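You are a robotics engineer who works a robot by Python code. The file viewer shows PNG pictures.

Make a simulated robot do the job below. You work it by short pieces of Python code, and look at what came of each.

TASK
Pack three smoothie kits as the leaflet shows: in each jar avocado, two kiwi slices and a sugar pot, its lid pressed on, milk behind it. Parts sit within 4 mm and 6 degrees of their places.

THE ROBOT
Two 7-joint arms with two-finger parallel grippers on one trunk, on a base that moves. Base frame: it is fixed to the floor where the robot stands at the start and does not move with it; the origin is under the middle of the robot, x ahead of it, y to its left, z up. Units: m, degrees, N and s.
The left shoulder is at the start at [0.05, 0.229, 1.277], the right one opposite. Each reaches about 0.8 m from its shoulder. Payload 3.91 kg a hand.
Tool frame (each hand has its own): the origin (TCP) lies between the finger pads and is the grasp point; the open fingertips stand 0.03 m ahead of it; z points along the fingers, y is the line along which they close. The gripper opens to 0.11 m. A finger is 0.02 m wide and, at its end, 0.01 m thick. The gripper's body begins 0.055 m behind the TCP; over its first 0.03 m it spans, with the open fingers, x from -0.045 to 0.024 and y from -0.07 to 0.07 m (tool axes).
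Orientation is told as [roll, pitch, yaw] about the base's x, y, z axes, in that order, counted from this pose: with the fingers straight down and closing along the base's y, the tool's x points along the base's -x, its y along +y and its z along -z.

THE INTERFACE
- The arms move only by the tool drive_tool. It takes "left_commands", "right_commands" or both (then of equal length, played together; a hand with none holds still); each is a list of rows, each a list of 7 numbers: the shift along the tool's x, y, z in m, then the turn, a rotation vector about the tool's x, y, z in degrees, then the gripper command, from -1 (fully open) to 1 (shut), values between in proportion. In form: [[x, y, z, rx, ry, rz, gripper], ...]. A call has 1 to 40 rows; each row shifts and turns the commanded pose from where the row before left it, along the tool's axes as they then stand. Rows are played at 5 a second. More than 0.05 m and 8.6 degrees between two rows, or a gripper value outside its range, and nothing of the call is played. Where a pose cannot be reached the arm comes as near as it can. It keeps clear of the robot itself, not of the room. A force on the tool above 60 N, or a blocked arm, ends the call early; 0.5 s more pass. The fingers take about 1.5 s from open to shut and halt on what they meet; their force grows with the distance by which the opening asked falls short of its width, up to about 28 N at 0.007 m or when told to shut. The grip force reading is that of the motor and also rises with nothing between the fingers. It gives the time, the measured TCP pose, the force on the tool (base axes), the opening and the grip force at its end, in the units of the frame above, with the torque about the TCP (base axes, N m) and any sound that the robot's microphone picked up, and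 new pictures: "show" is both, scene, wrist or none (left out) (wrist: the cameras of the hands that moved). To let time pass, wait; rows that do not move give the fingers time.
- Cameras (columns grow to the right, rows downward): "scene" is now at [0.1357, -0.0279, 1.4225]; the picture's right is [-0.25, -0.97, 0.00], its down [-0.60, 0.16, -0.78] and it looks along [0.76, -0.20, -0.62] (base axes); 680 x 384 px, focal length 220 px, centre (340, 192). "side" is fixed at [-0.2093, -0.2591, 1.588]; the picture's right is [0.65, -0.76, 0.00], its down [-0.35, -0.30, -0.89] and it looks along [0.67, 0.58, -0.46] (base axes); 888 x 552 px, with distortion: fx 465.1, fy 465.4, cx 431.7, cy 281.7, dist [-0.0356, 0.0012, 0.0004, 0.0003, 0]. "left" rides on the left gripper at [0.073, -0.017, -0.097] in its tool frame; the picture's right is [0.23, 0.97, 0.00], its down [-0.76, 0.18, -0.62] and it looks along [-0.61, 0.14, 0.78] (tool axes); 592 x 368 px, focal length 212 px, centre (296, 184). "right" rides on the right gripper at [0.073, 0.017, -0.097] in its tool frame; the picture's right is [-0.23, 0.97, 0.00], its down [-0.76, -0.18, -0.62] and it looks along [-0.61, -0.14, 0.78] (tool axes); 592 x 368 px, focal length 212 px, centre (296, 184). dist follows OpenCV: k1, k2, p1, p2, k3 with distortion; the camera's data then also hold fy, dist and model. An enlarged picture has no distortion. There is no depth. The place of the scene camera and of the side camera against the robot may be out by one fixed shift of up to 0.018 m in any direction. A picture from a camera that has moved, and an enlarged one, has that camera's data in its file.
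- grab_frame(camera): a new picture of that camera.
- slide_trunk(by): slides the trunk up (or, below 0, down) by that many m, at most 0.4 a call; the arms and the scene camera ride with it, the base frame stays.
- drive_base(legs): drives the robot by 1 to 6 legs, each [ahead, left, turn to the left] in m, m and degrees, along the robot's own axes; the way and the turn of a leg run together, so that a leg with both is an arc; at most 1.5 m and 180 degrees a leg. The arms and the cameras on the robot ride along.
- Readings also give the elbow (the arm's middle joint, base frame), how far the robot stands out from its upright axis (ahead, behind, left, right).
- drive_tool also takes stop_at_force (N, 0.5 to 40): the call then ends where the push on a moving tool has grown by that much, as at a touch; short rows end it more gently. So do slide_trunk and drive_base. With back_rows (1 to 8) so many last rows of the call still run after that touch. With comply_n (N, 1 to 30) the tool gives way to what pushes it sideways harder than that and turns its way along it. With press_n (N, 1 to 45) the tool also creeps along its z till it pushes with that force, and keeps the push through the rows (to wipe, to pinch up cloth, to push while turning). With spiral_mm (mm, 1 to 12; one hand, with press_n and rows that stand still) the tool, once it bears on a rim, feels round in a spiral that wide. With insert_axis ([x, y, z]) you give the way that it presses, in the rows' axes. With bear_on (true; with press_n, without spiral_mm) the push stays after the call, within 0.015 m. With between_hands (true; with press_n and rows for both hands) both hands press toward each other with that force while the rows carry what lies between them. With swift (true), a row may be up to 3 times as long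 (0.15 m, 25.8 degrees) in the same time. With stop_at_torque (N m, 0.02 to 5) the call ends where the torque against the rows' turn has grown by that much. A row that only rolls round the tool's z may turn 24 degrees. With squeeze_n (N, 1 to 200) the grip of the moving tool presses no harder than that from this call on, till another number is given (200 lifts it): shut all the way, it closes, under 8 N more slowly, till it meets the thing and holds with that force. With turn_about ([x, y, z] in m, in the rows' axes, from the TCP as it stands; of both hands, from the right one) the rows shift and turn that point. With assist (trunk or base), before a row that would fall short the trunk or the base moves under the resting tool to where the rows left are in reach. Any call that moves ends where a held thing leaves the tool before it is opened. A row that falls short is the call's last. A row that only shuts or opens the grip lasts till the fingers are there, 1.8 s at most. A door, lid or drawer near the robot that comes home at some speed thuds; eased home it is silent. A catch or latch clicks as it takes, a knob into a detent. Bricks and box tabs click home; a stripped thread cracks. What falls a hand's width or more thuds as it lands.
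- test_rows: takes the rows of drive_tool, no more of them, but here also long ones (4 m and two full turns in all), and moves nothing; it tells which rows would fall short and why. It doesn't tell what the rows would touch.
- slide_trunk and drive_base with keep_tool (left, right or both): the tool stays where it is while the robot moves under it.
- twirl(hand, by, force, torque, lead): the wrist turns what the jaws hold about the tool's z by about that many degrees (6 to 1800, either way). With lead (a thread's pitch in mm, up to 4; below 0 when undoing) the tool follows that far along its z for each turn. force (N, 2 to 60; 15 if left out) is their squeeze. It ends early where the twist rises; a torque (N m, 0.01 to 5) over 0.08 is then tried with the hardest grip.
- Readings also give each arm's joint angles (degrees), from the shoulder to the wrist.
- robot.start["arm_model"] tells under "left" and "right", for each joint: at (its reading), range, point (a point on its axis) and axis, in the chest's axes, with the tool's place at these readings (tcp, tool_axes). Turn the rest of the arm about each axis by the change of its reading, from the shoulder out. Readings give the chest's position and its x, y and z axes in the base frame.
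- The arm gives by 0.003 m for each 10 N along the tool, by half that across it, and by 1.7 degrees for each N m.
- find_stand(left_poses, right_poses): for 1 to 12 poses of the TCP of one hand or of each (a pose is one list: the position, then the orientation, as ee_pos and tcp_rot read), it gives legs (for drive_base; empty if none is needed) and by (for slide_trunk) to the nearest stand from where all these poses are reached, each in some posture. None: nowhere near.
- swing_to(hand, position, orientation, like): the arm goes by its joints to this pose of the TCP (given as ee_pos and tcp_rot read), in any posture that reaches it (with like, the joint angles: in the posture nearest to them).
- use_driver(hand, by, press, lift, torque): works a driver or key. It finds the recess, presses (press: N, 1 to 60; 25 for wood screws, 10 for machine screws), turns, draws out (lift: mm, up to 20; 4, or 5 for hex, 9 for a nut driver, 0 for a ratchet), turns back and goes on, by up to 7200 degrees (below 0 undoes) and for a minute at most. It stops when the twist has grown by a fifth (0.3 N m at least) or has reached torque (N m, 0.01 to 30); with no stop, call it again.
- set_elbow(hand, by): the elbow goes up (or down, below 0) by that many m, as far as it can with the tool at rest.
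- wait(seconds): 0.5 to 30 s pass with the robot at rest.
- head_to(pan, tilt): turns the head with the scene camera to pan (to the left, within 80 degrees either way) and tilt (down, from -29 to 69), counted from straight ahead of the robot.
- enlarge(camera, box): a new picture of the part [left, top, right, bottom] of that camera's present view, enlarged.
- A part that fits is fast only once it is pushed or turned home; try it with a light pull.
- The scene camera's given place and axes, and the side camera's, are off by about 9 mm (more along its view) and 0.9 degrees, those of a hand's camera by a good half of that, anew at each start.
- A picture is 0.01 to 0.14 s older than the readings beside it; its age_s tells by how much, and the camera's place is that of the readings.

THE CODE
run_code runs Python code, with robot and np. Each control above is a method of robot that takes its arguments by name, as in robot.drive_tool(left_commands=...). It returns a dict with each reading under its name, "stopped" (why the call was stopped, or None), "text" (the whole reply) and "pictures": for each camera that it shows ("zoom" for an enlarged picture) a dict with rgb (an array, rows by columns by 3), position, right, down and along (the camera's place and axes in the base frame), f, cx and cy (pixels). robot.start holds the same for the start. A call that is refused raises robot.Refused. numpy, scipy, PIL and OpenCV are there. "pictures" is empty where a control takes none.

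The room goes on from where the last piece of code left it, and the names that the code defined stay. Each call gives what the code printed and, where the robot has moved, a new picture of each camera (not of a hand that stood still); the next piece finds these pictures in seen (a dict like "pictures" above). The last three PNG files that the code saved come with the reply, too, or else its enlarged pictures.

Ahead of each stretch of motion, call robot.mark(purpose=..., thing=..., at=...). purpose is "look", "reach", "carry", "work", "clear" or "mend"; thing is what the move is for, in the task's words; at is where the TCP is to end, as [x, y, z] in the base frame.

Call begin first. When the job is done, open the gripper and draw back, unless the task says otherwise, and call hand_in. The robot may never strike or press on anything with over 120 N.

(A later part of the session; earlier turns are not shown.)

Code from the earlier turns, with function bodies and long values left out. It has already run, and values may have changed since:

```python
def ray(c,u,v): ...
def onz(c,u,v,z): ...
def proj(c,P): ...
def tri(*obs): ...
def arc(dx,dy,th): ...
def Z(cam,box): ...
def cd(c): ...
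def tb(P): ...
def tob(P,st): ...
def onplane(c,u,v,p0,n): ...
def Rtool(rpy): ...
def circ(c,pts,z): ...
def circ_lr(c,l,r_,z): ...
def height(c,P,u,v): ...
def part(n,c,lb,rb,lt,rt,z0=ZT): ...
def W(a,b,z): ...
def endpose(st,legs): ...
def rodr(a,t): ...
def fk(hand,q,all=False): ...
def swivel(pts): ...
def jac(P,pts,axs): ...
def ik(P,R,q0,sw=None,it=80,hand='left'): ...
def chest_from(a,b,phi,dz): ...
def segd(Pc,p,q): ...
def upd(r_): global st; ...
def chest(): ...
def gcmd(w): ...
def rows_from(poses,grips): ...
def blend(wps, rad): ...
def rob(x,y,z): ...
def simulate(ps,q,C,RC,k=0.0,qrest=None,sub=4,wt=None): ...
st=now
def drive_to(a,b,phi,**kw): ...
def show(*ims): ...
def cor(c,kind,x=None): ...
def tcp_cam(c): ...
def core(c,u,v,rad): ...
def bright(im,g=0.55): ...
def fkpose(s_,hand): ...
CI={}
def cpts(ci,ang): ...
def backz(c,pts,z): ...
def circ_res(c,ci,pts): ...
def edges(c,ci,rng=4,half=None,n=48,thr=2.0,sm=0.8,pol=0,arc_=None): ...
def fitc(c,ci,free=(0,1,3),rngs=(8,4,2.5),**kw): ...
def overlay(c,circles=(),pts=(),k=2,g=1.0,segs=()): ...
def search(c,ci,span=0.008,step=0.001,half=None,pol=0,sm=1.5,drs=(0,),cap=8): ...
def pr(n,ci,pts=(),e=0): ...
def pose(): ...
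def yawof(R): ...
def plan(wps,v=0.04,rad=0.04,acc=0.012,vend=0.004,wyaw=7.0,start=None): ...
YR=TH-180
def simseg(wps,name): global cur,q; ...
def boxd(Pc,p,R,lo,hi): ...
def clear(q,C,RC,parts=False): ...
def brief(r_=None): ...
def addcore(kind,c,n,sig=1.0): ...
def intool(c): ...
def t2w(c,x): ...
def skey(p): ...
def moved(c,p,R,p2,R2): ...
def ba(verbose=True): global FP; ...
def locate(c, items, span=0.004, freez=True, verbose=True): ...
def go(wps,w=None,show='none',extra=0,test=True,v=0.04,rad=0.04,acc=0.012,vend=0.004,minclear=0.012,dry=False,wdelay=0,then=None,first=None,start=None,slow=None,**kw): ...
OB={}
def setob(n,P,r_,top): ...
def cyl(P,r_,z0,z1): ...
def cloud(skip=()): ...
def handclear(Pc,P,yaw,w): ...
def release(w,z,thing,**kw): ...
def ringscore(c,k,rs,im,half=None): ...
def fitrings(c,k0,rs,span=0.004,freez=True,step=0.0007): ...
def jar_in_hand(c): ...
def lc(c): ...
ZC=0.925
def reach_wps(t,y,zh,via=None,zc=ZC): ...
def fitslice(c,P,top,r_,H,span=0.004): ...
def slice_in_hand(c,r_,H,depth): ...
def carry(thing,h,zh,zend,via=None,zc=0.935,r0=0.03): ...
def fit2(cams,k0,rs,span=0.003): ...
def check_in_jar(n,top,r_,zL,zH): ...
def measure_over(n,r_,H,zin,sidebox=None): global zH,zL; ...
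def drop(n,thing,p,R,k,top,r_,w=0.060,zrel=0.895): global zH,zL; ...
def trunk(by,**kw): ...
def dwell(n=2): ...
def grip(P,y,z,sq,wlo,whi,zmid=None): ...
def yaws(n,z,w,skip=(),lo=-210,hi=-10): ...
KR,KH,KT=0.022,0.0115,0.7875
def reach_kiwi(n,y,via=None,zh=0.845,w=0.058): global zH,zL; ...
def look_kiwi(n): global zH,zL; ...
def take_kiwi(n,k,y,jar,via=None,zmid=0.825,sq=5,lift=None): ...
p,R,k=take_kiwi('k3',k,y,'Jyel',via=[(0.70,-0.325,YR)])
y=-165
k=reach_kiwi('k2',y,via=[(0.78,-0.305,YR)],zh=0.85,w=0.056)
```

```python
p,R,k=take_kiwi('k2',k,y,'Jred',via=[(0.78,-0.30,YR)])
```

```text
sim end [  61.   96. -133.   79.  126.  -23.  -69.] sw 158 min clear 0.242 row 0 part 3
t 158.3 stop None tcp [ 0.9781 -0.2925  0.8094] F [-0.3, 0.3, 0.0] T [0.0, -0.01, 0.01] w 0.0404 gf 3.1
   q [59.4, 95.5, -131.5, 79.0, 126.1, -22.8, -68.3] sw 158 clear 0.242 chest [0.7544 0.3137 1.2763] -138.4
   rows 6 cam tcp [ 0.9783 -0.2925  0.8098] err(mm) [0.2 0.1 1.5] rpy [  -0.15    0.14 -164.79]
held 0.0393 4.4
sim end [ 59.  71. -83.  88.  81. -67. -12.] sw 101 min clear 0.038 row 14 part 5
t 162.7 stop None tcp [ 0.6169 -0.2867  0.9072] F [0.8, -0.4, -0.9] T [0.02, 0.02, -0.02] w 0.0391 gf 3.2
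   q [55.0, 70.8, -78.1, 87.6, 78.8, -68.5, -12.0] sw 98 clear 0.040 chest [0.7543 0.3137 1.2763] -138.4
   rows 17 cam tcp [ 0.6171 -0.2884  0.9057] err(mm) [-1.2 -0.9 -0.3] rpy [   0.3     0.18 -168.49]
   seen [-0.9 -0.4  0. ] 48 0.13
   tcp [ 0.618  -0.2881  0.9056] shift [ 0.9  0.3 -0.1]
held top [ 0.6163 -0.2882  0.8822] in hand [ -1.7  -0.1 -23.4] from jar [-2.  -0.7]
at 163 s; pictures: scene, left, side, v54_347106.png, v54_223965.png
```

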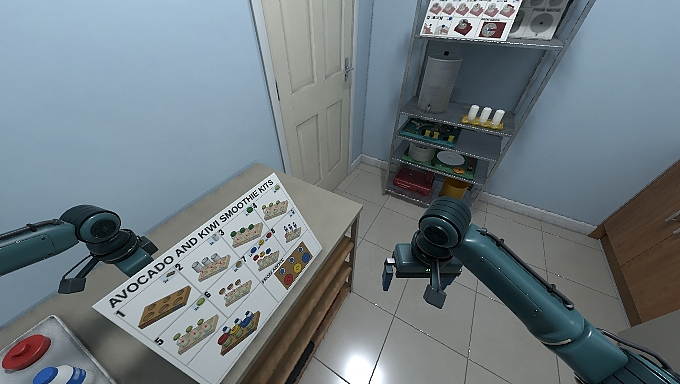

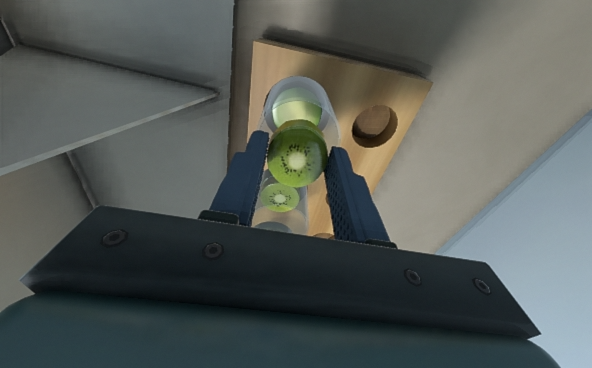

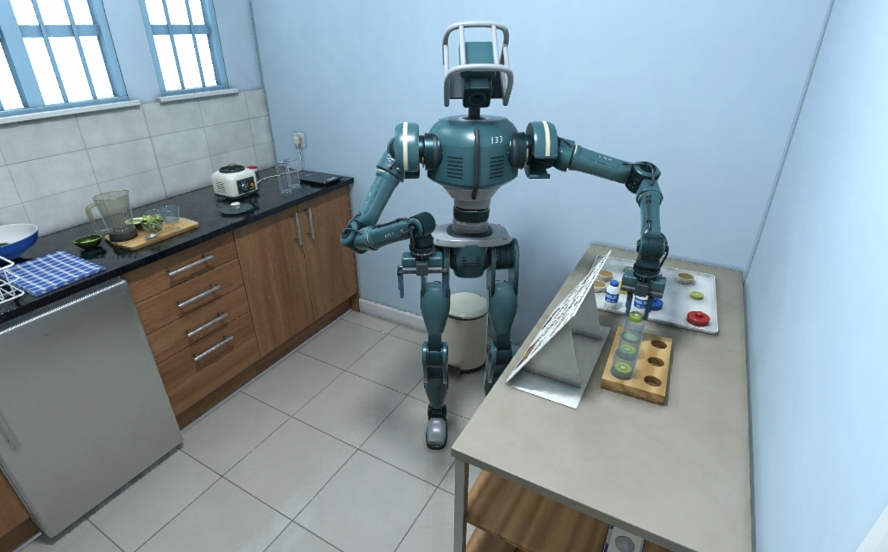

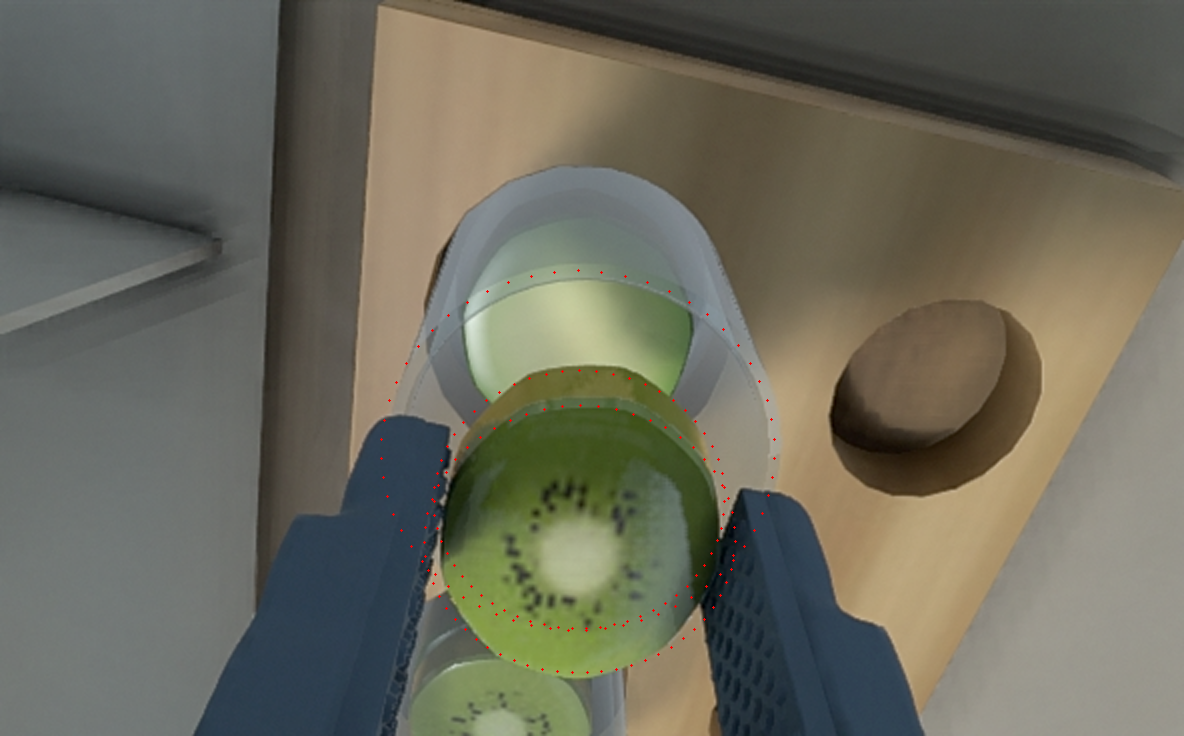

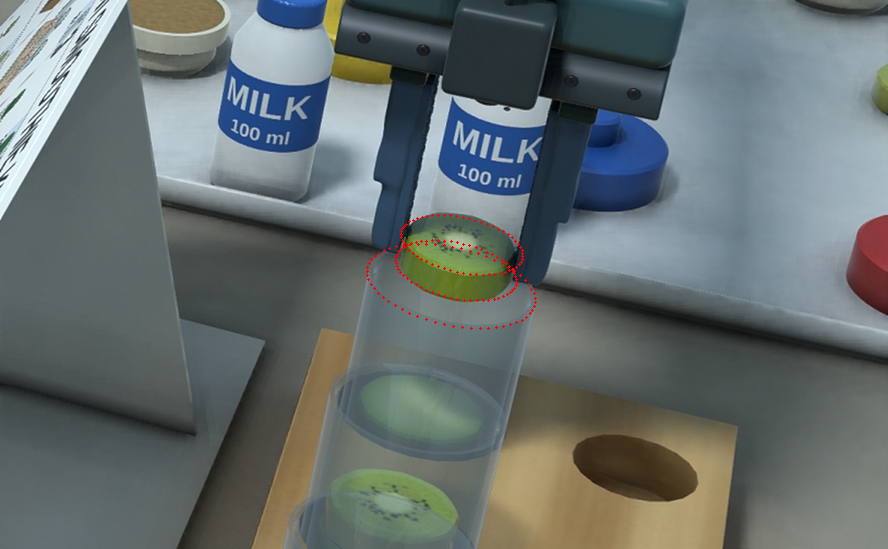

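```python
k=drop('Jred','kiwi slice',p,R,k,0.8195,0.0215,w=0.058,zrel=0.8945)
assert abs(k[2]-0.8195)<0.003 and np.linalg.norm(k[:2]-CI['Jred'][:2])<0.003
y=-140; k=reach_kiwi('k1',y,via=[(0.78,-0.30,YR)],w=0.058)
```

```text
sim end [ 54.  71. -79.  87.  79. -67. -13.] sw 100 min clear 0.036 row 2 part 7
t 163.7 stop None tcp [ 0.6204 -0.2879  0.8951] F [-0.1, 0.0, 0.1] T [0.02, 0.0, 0.03] w 0.0391 gf 2.8
   q [53.7, 70.2, -78.4, 86.3, 79.1, -66.8, -13.3] sw 99 clear 0.035 chest [0.7544 0.3137 1.2763] -138.4
   rows 4 cam tcp [ 0.6202 -0.2878  0.8937] err(mm) [ 0.1 -0.2 -0.8] rpy [  -0.12   -0.07 -168.97]
released 0.0581 [0.9, 0.0, -0.3] None []
top in jar [ 0.6185 -0.2874  0.8202] off centre (mm) [0.2 0.1]
sim end [  79.  125. -147.   80.  123.  -29.  -69.] sw 152 min clear 0.039 row 0 part 7
t 168.6 stop None tcp [ 1.1396 -0.2018  0.8459] F [0.1, -0.4, 0.4] T [0.0, -0.02, 0.0] w 0.0581 gf 0.1
   q [79.5, 126.6, -144.8, 81.2, 118.9, -30.5, -66.9] sw 149 clear 0.335 chest [0.7561 0.3133 1.2737] -138.4
   rows 20 cam tcp [ 1.141  -0.2019  0.8455] err(mm) [0.1 1.2 0.5] rpy [  -0.03   -0.02 -139.87]
slice [ 1.1416 -0.2035  0.7875] shift [ 0.7 -0.4  0. ]
at 169 s; pictures: scene, left, side, v56_47241.png, v57_793179.png, v57_754709.png
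```

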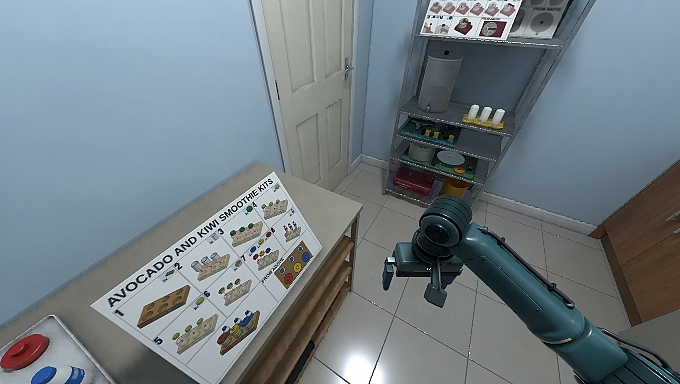

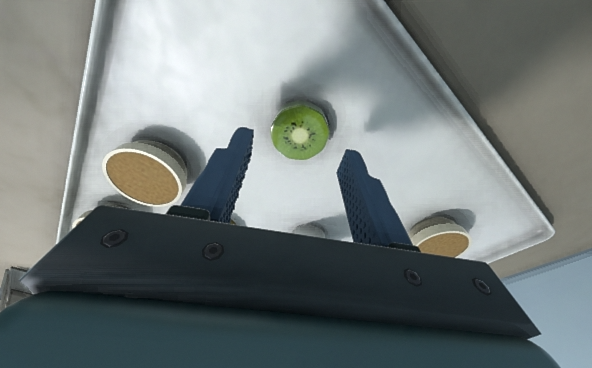

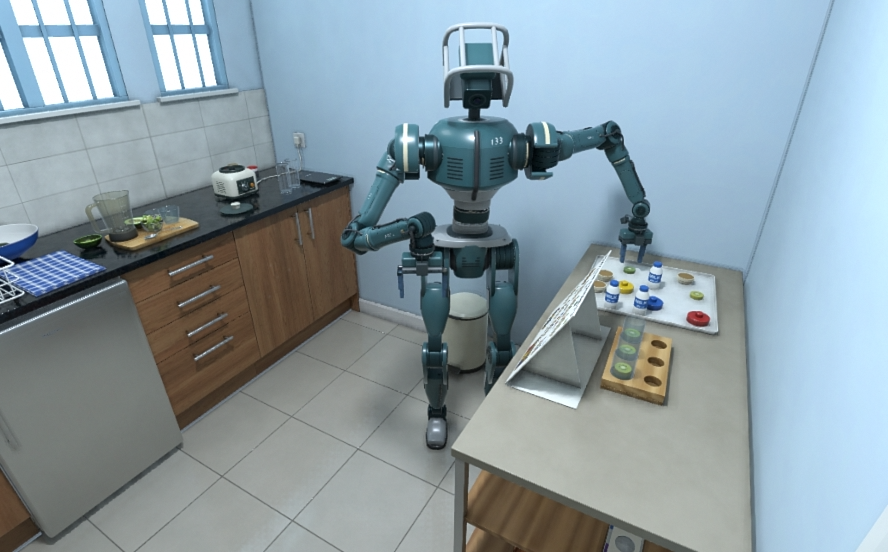

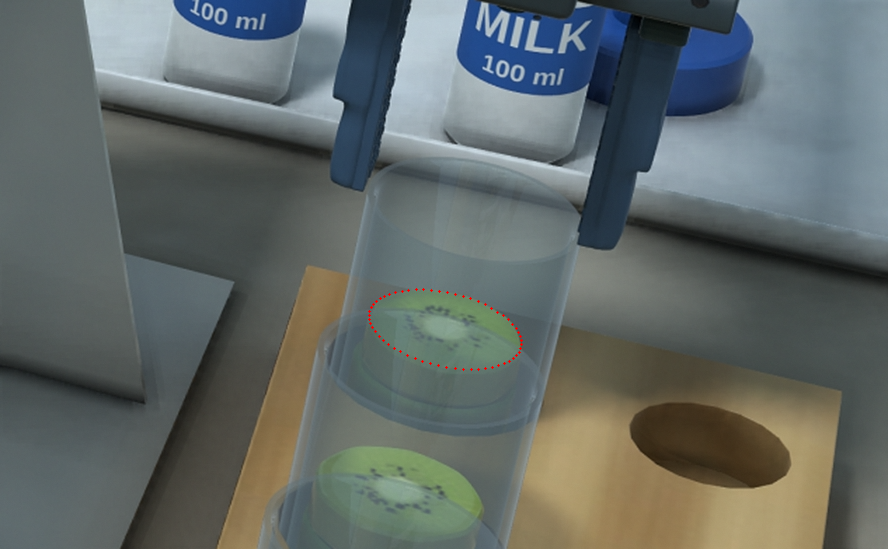

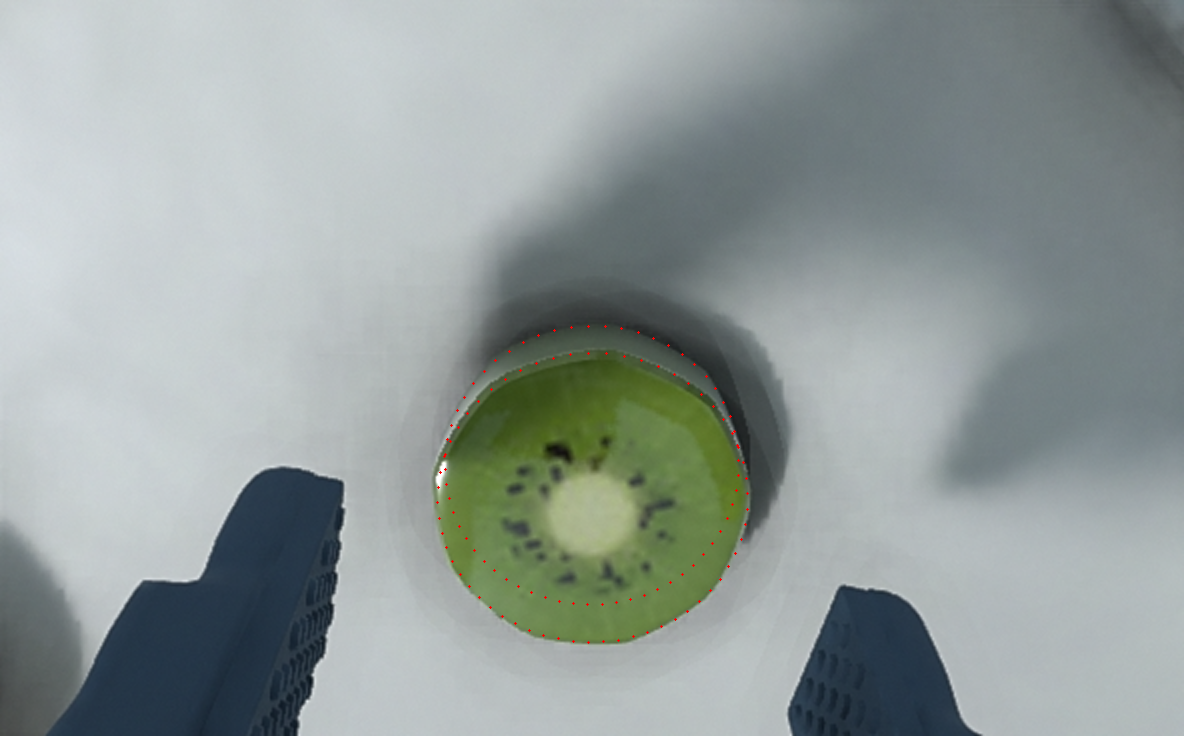

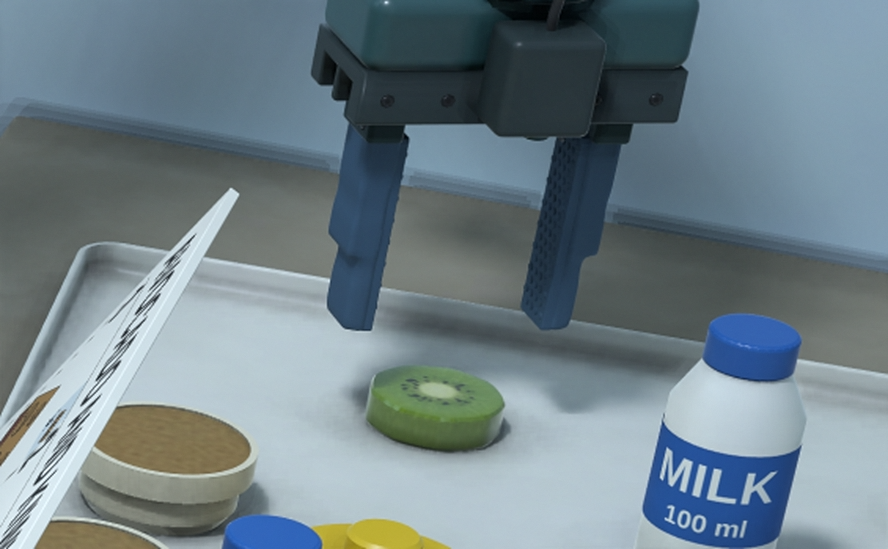

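```python
p,R,k=take_kiwi('k1',k,y,'Jblu',via=[(0.78,-0.30,YR)])
```

```text
sim end [  96.  131. -147.   74.  105.  -37.  -63.] sw 134 min clear 0.334 row 2 part 0
t 171.0 stop None tcp [ 1.1413 -0.2022  0.8081] F [-0.6, 0.0, -0.2] T [0.03, 0.0, 0.02] w 0.0443 gf 4.2
   q [98.6, 133.9, -146.8, 74.5, 99.5, -39.8, -62.1] sw 131 clear 0.335 chest [0.7557 0.3136 1.2747] -138.4
   rows 6 cam tcp [ 1.1406 -0.2032  0.8072] err(mm) [-1.   0.3 -1.1] rpy [  -0.     -0.08 -139.94]
held 0.0407 4.1
sim end [ 74.  36. -97.  46.  92. -70. -20.] sw 100 min clear 0.043 row 22 part 5
t 177.6 stop None tcp [ 0.4331 -0.2915  0.9058] F [-0.5, 1.3, -0.1] T [-0.02, 0.0, 0.04] w 0.0394 gf 3.1
   q [73.3, 35.9, -95.2, 46.0, 90.6, -69.6, -19.7] sw 99 clear 0.046 chest [0.755  0.3146 1.2755] -138.4
   rows 26 cam tcp [ 0.4337 -0.2918  0.9055] err(mm) [-0.7  0.7 -0.5] rpy [   0.12   -0.28 -168.75]
   seen [-0.4 -0.4  0. ] 48 0.21
   tcp [ 0.4339 -0.2918  0.905 ] shift [ 0.2  0.  -0.5]
held top [ 0.4329 -0.2916  0.8828] in hand [ -1.    0.2 -22.2] from jar [-1.5  0.9]
at 178 s; pictures: scene, left, side, v60_112860.png, v60_6907.png
```

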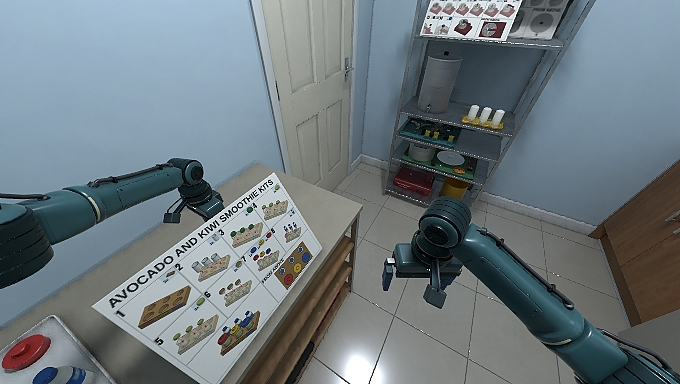

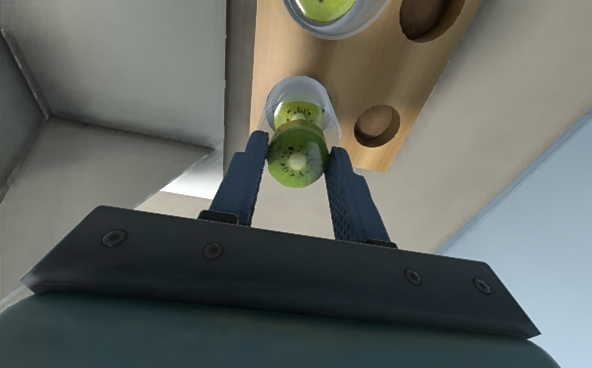

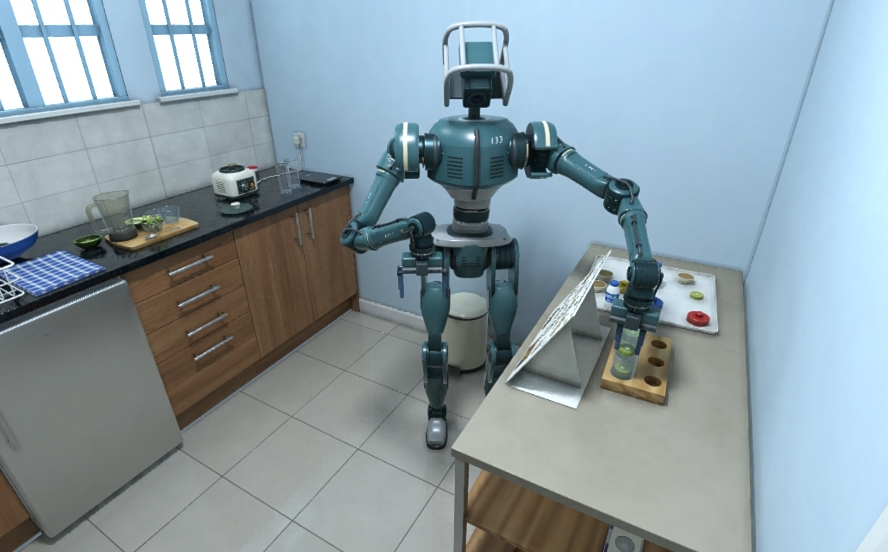

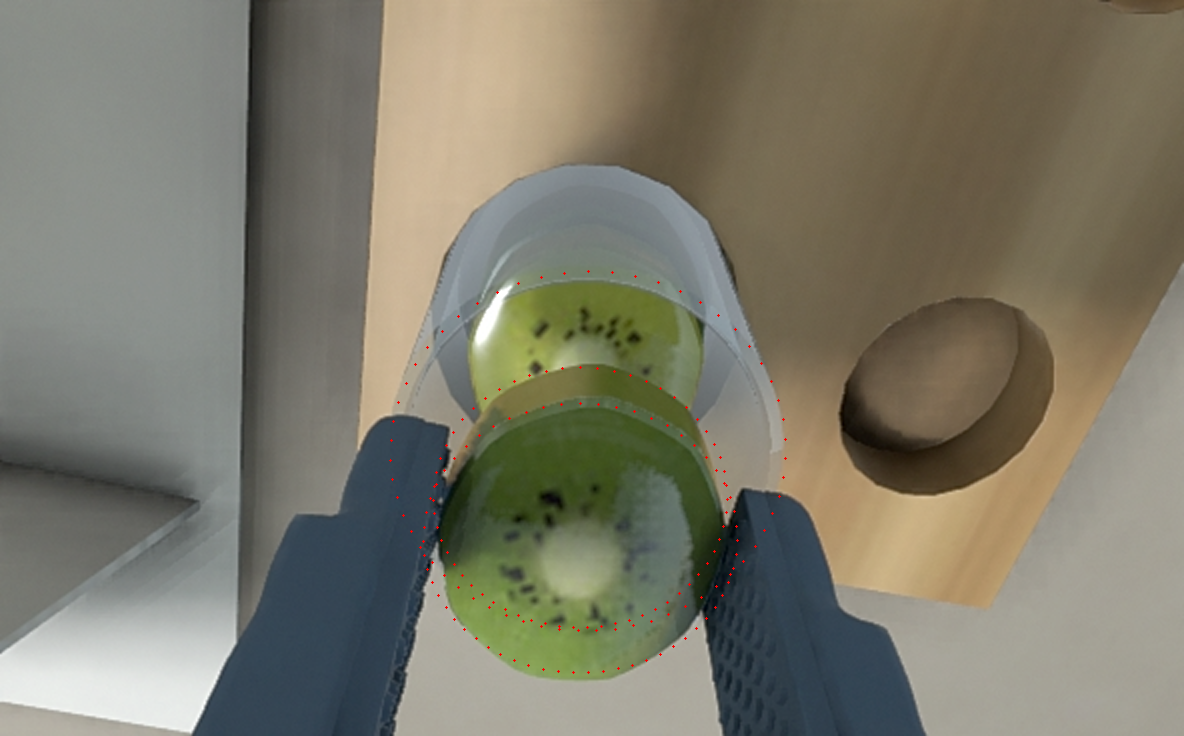

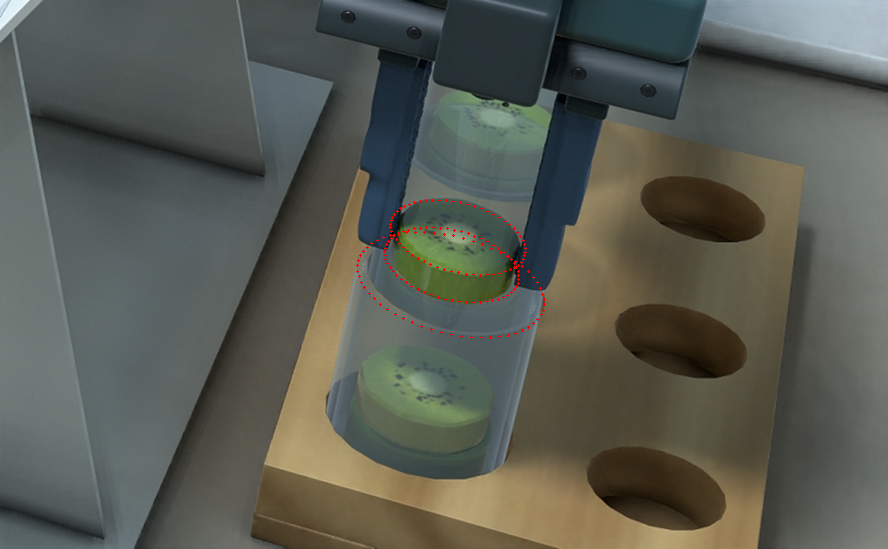

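```python
k=drop('Jblu','kiwi slice',p,R,k,0.8325,0.0215,w=0.058,zrel=0.8945)
assert abs(k[2]-0.8325)<0.003 and np.linalg.norm(k[:2]-CI['Jblu'][:2])<0.003
t=OB['k5'][0]; y=-110; DZ=0.15; p,R=pose()
robot.mark(purpose='reach',thing='kiwi slice',at=[*map(float,t),0.8085])
wps=[[*p[:2],ZC,YR],[*W(0.78,-0.34,0.96),YR+10],[*t,0.85+DZ,y]]
go(wps+[[*t,0.808+DZ,y]],rad=[0.025,0.15,0.001],dry=True)
r=go(wps,rad=[0.025,0.15],w=0.058)
r=trunk(-DZ)
k=look_kiwi('k5')
```

```text
sim end [ 72.  35. -95.  44.  91. -69. -21.] sw 99 min clear 0.049 row 0 part 5
t 178.4 stop None tcp [ 0.4357 -0.2919  0.8954] F [0.1, 0.0, -0.6] T [-0.01, 0.01, -0.03] w 0.0394 gf 3.2
   q [72.1, 34.8, -94.9, 43.5, 90.8, -69.3, -21.0] sw 99 clear 0.052 chest [0.7549 0.3146 1.2755] -138.4
   rows 4 cam tcp [ 0.4351 -0.2928  0.8947] err(mm) [-0.2 -0.1  0.2] rpy [  -0.25    0.18 -168.74]
released 0.0585 [0.3, 0.5, 0.3] None []
top in jar [ 0.4346 -0.2927  0.8342] off centre (mm) [ 0.2 -0.2]
sim end [  73.   92. -126.   33.  138.  -65.  -42.] sw 142 min clear 0.045 row 1 part 5
sim end [  76.   98. -109.   39.  118.  -72.  -35.] sw 122 min clear 0.045 row 1 part 5
t 183.6 stop None tcp [ 1.0427 -0.447   1.0042] F [-0.3, -0.2, 0.0] T [-0.01, 0.02, -0.01] w 0.0585 gf 0.0
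   q [76.2, 99.2, -106.9, 40.8, 115.4, -72.4, -34.1] sw 120 clear 0.308 chest [0.7559 0.3136 1.2744] -138.4
   rows 21 cam tcp [ 1.0434 -0.4494  1.0039] err(mm) [1.2 0.  3.9] rpy [   0.01   -0.03 -109.88]
t 186.0 stop None tcp [ 1.0405 -0.4489  0.8533] F [-0.1, -0.1, 0.0] T [-0.01, 0.02, 0.01] w 0.0585 gf 0.0
   q [80.4, 99.6, -109.2, 41.2, 113.3, -72.8, -33.5] sw 118 clear 0.230 chest [0.7541 0.314  1.1249] -138.4
   cam tcp [ 1.0415 -0.4478  0.8537] rpy [   0.06    0.06 -109.83]
slice [ 1.0402 -0.4482  0.7875] shift [-2.   1.2  0. ]
at 186 s; pictures: scene, right, left, side, v62_658997.png, v64_170299.png, v64_948381.png
```

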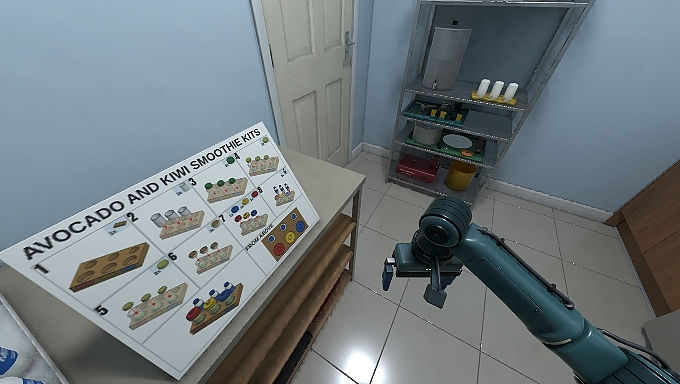

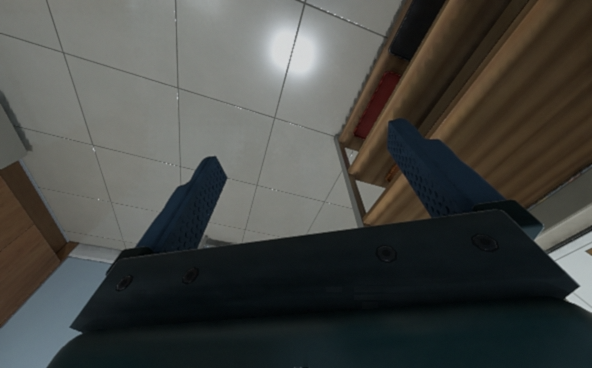

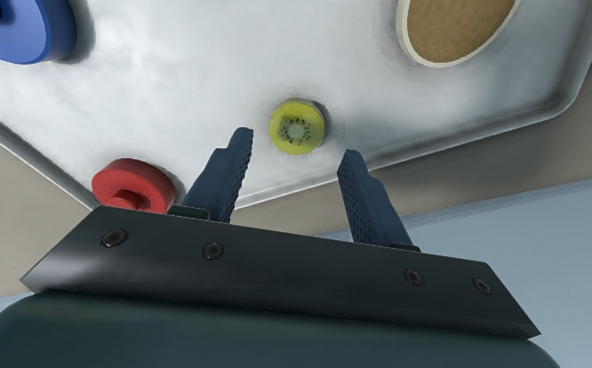

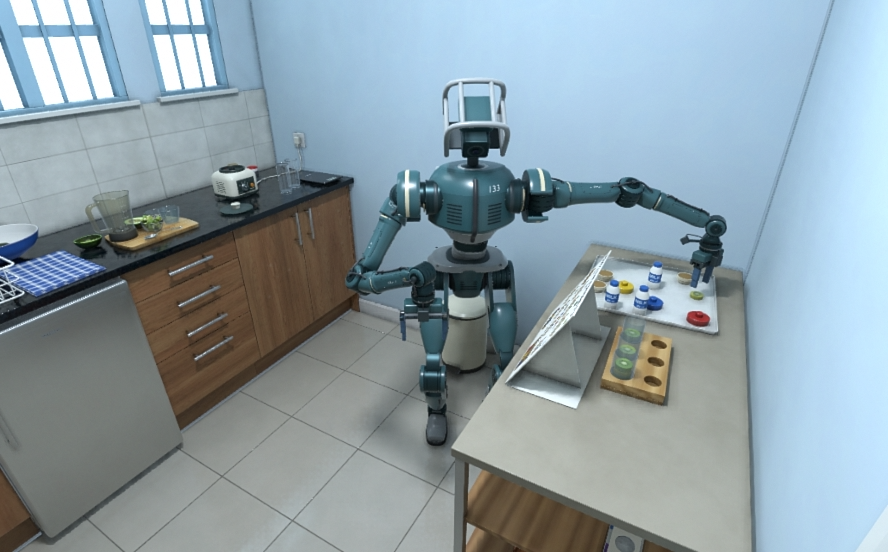

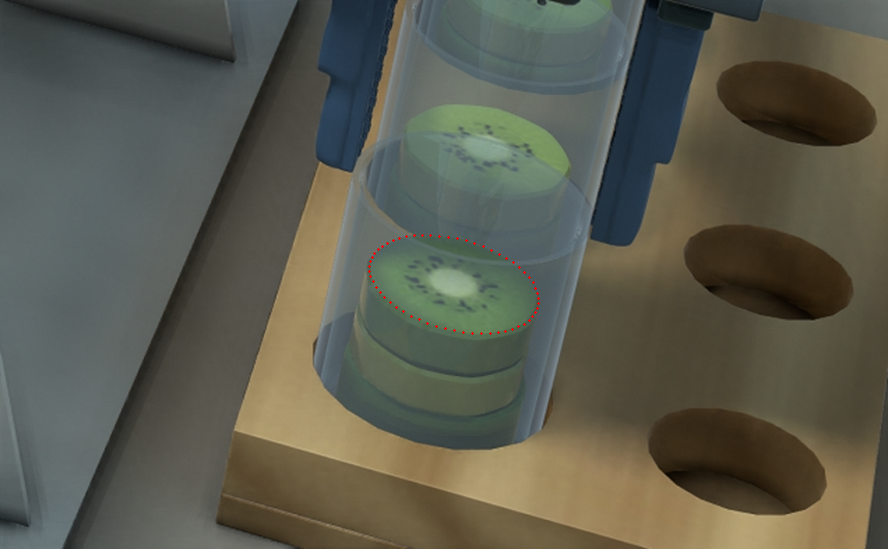

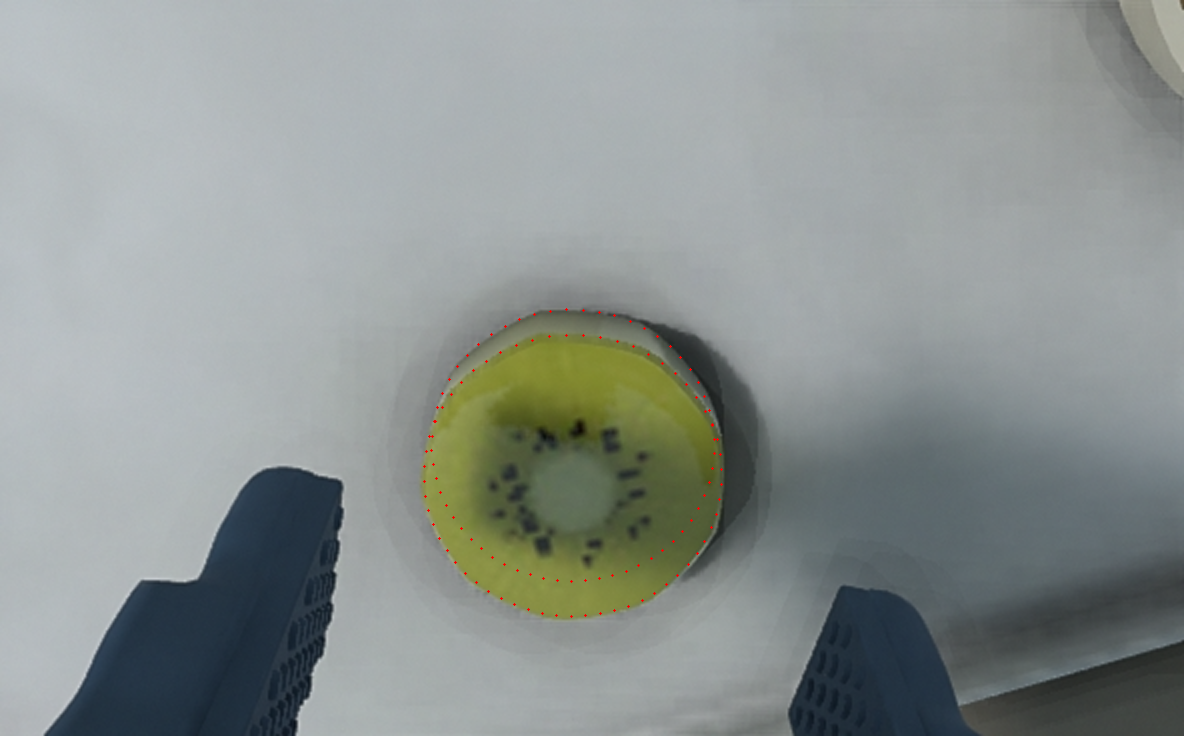

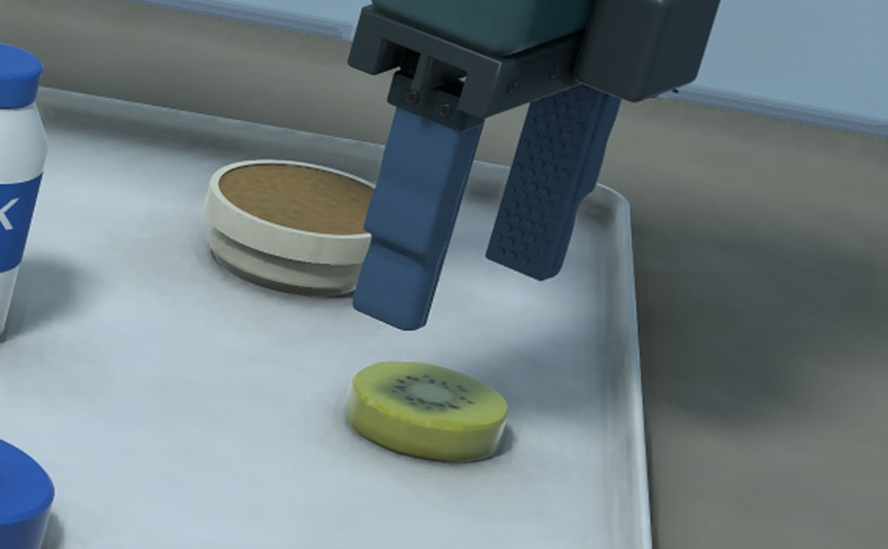

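```python
p,R,k=take_kiwi('k5',k,y,'Jyel',lift=DZ)
```

```text
sim end [  79.   93. -128.   35.  134.  -65.  -40.] sw 138 min clear 0.214 row 4 part 0
t 188.6 stop None tcp [ 1.0395 -0.4484  0.8084] F [-0.2, 0.1, 0.0] T [0.0, 0.02, 0.01] w 0.0428 gf 3.9
   q [78.4, 93.1, -127.3, 35.1, 133.3, -64.8, -39.7] sw 138 clear 0.214 chest [0.7542 0.314  1.1249] -138.4
   rows 6 cam tcp [ 1.0411 -0.4496  0.8083] err(mm) [ 0.9 -1.4  0. ] rpy [  -0.05   -0.   -109.9 ]
held 0.0393 3.7
t 191.9 stop None tcp [ 1.0409 -0.4489  0.9584] F [0.1, 0.4, -0.4] T [-0.01, 0.03, 0.01] w 0.0393 gf 2.9
   q [75.7, 93.2, -124.6, 35.4, 133.4, -64.8, -39.6] sw 138 clear 0.293 chest [0.7561 0.3138 1.2734] -138.4
   cam tcp [ 1.042  -0.4486  0.9584] rpy [   0.05   -0.   -110.  ]
sim end [  75.   55. -101.   72.   89.  -66.  -12.] sw 104 min clear 0.041 row 15 part 5
t 195.9 stop None tcp [ 0.5254 -0.2886  0.9042] F [0.0, 0.7, -0.1] T [0.02, 0.0, 0.02] w 0.0393 gf 3.0
   q [75.8, 55.0, -101.9, 72.0, 89.4, -65.1, -12.0] sw 105 clear 0.045 chest [0.7546 0.3139 1.2721] -138.4
   rows 18 cam tcp [ 0.5269 -0.29    0.9039] err(mm) [ 0.5  0.  -2.1] rpy [  -0.08    0.07 -168.58]
   seen [ 0.8 -0.5  0. ] 48 0.21
   tcp [ 0.5259 -0.2898  0.9034] shift [-1.   0.2 -0.5]
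held top [ 0.5252 -0.2893  0.8813] in hand [ -0.7   0.5 -22.1] from jar [-1.2  0.7]
at 196 s; pictures: scene, right, left, side, v68_469878.png, v68_719735.png
```

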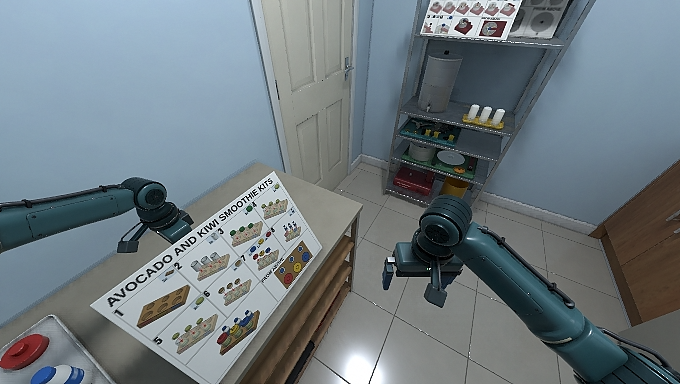

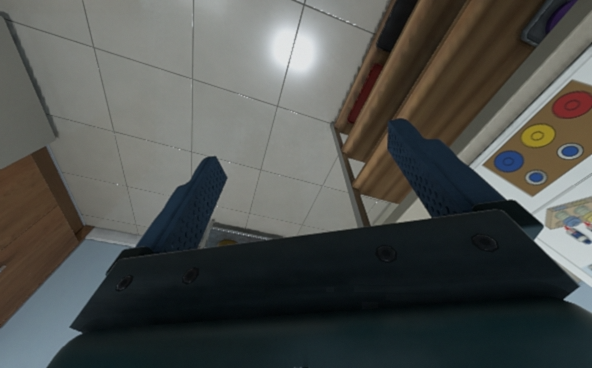

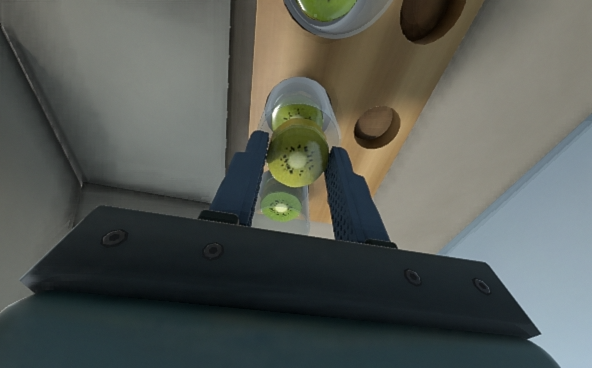

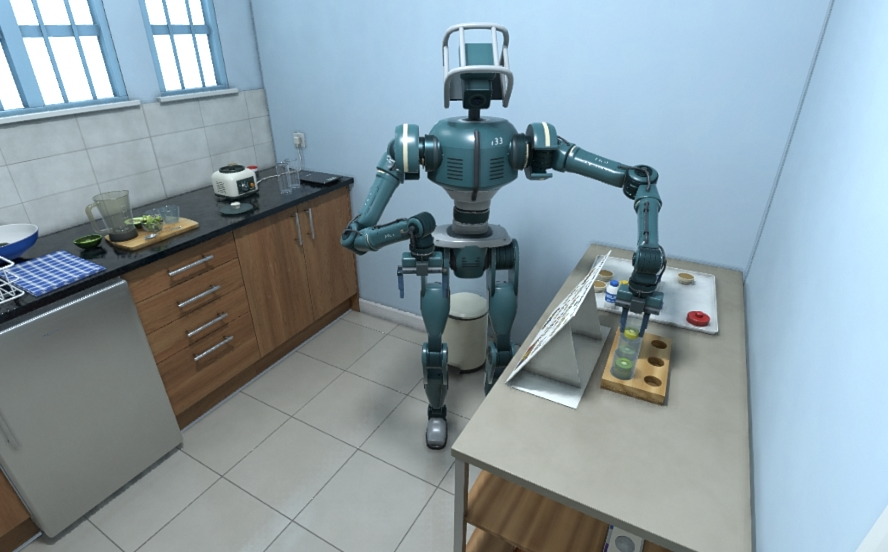

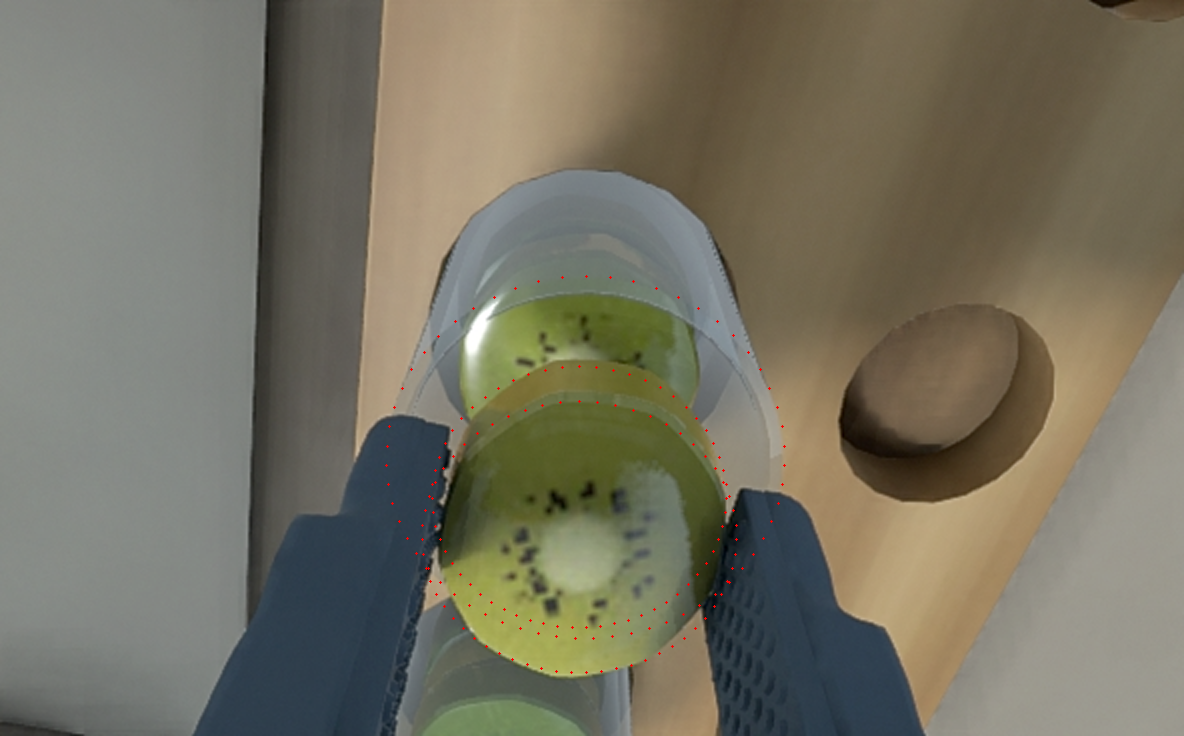

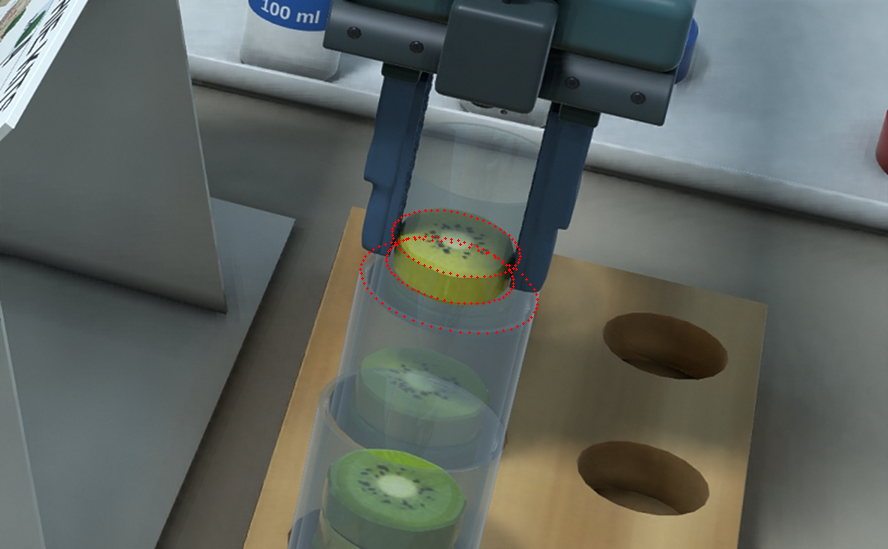

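```python
k=drop('Jyel','kiwi slice',p,R,k,0.8335,0.0215,w=0.058,zrel=0.8945)
t=OB['k6'][0]; Pc=cloud(('k6',)); print([(yy,round(handclear(Pc,np.r_[t,0.8083],yy,0.056)*1000)) for yy in range(-90,-60,3)])
y=-76
for via in ([(0.76,-0.30,YR+15),(0.84,-0.25,YR+50)],[(0.79,-0.30,YR+25)]):
    wps,rad=reach_wps(t,y,0.845,via=via)
    try: go(wps+[[*t,0.808,y]],rad=rad+[0.001],dry=True)
    except RuntimeError as e: print(e)
```

```text
sim end [  75.   55. -102.   71.   89.  -64.  -13.] sw 106 min clear 0.049 row 0 part 5
t 197.0 stop None tcp [ 0.5266 -0.2897  0.8945] F [-0.2, -0.5, -0.6] T [0.02, -0.03, 0.0] w 0.0393 gf 3.1
   q [74.7, 54.4, -102.0, 70.9, 89.0, -64.1, -12.5] sw 105 clear 0.050 chest [0.7547 0.314  1.2721] -138.4
   rows 3 cam tcp [ 0.5279 -0.2907  0.8935] err(mm) [ 0.8 -0.3 -1. ] rpy [   0.24    0.09 -168.87]
released 0.0583 [0.9, 0.3, 0.7] None []
top in jar [ 0.5277 -0.2906  0.8343] off centre (mm) [ 1.3 -0.6]
[(-90, 5), (-87, 7), (-84, 9), (-81, 11), (-78, 11), (-75, 11), (-72, 11), (-69, 9), (-66, 7), (-63, 5)]
sim end [  75.   90. -147.  120.   33.  -35.  124.] sw 148 min clear 0.040 row 1 part 5
sim end [  75.   90. -147.  120.   33.  -35.  124.] sw 148 min clear 0.040 row 1 part 5
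at 198 s; pictures: scene, left, side, v70_190779.png, v70_18928.png
```

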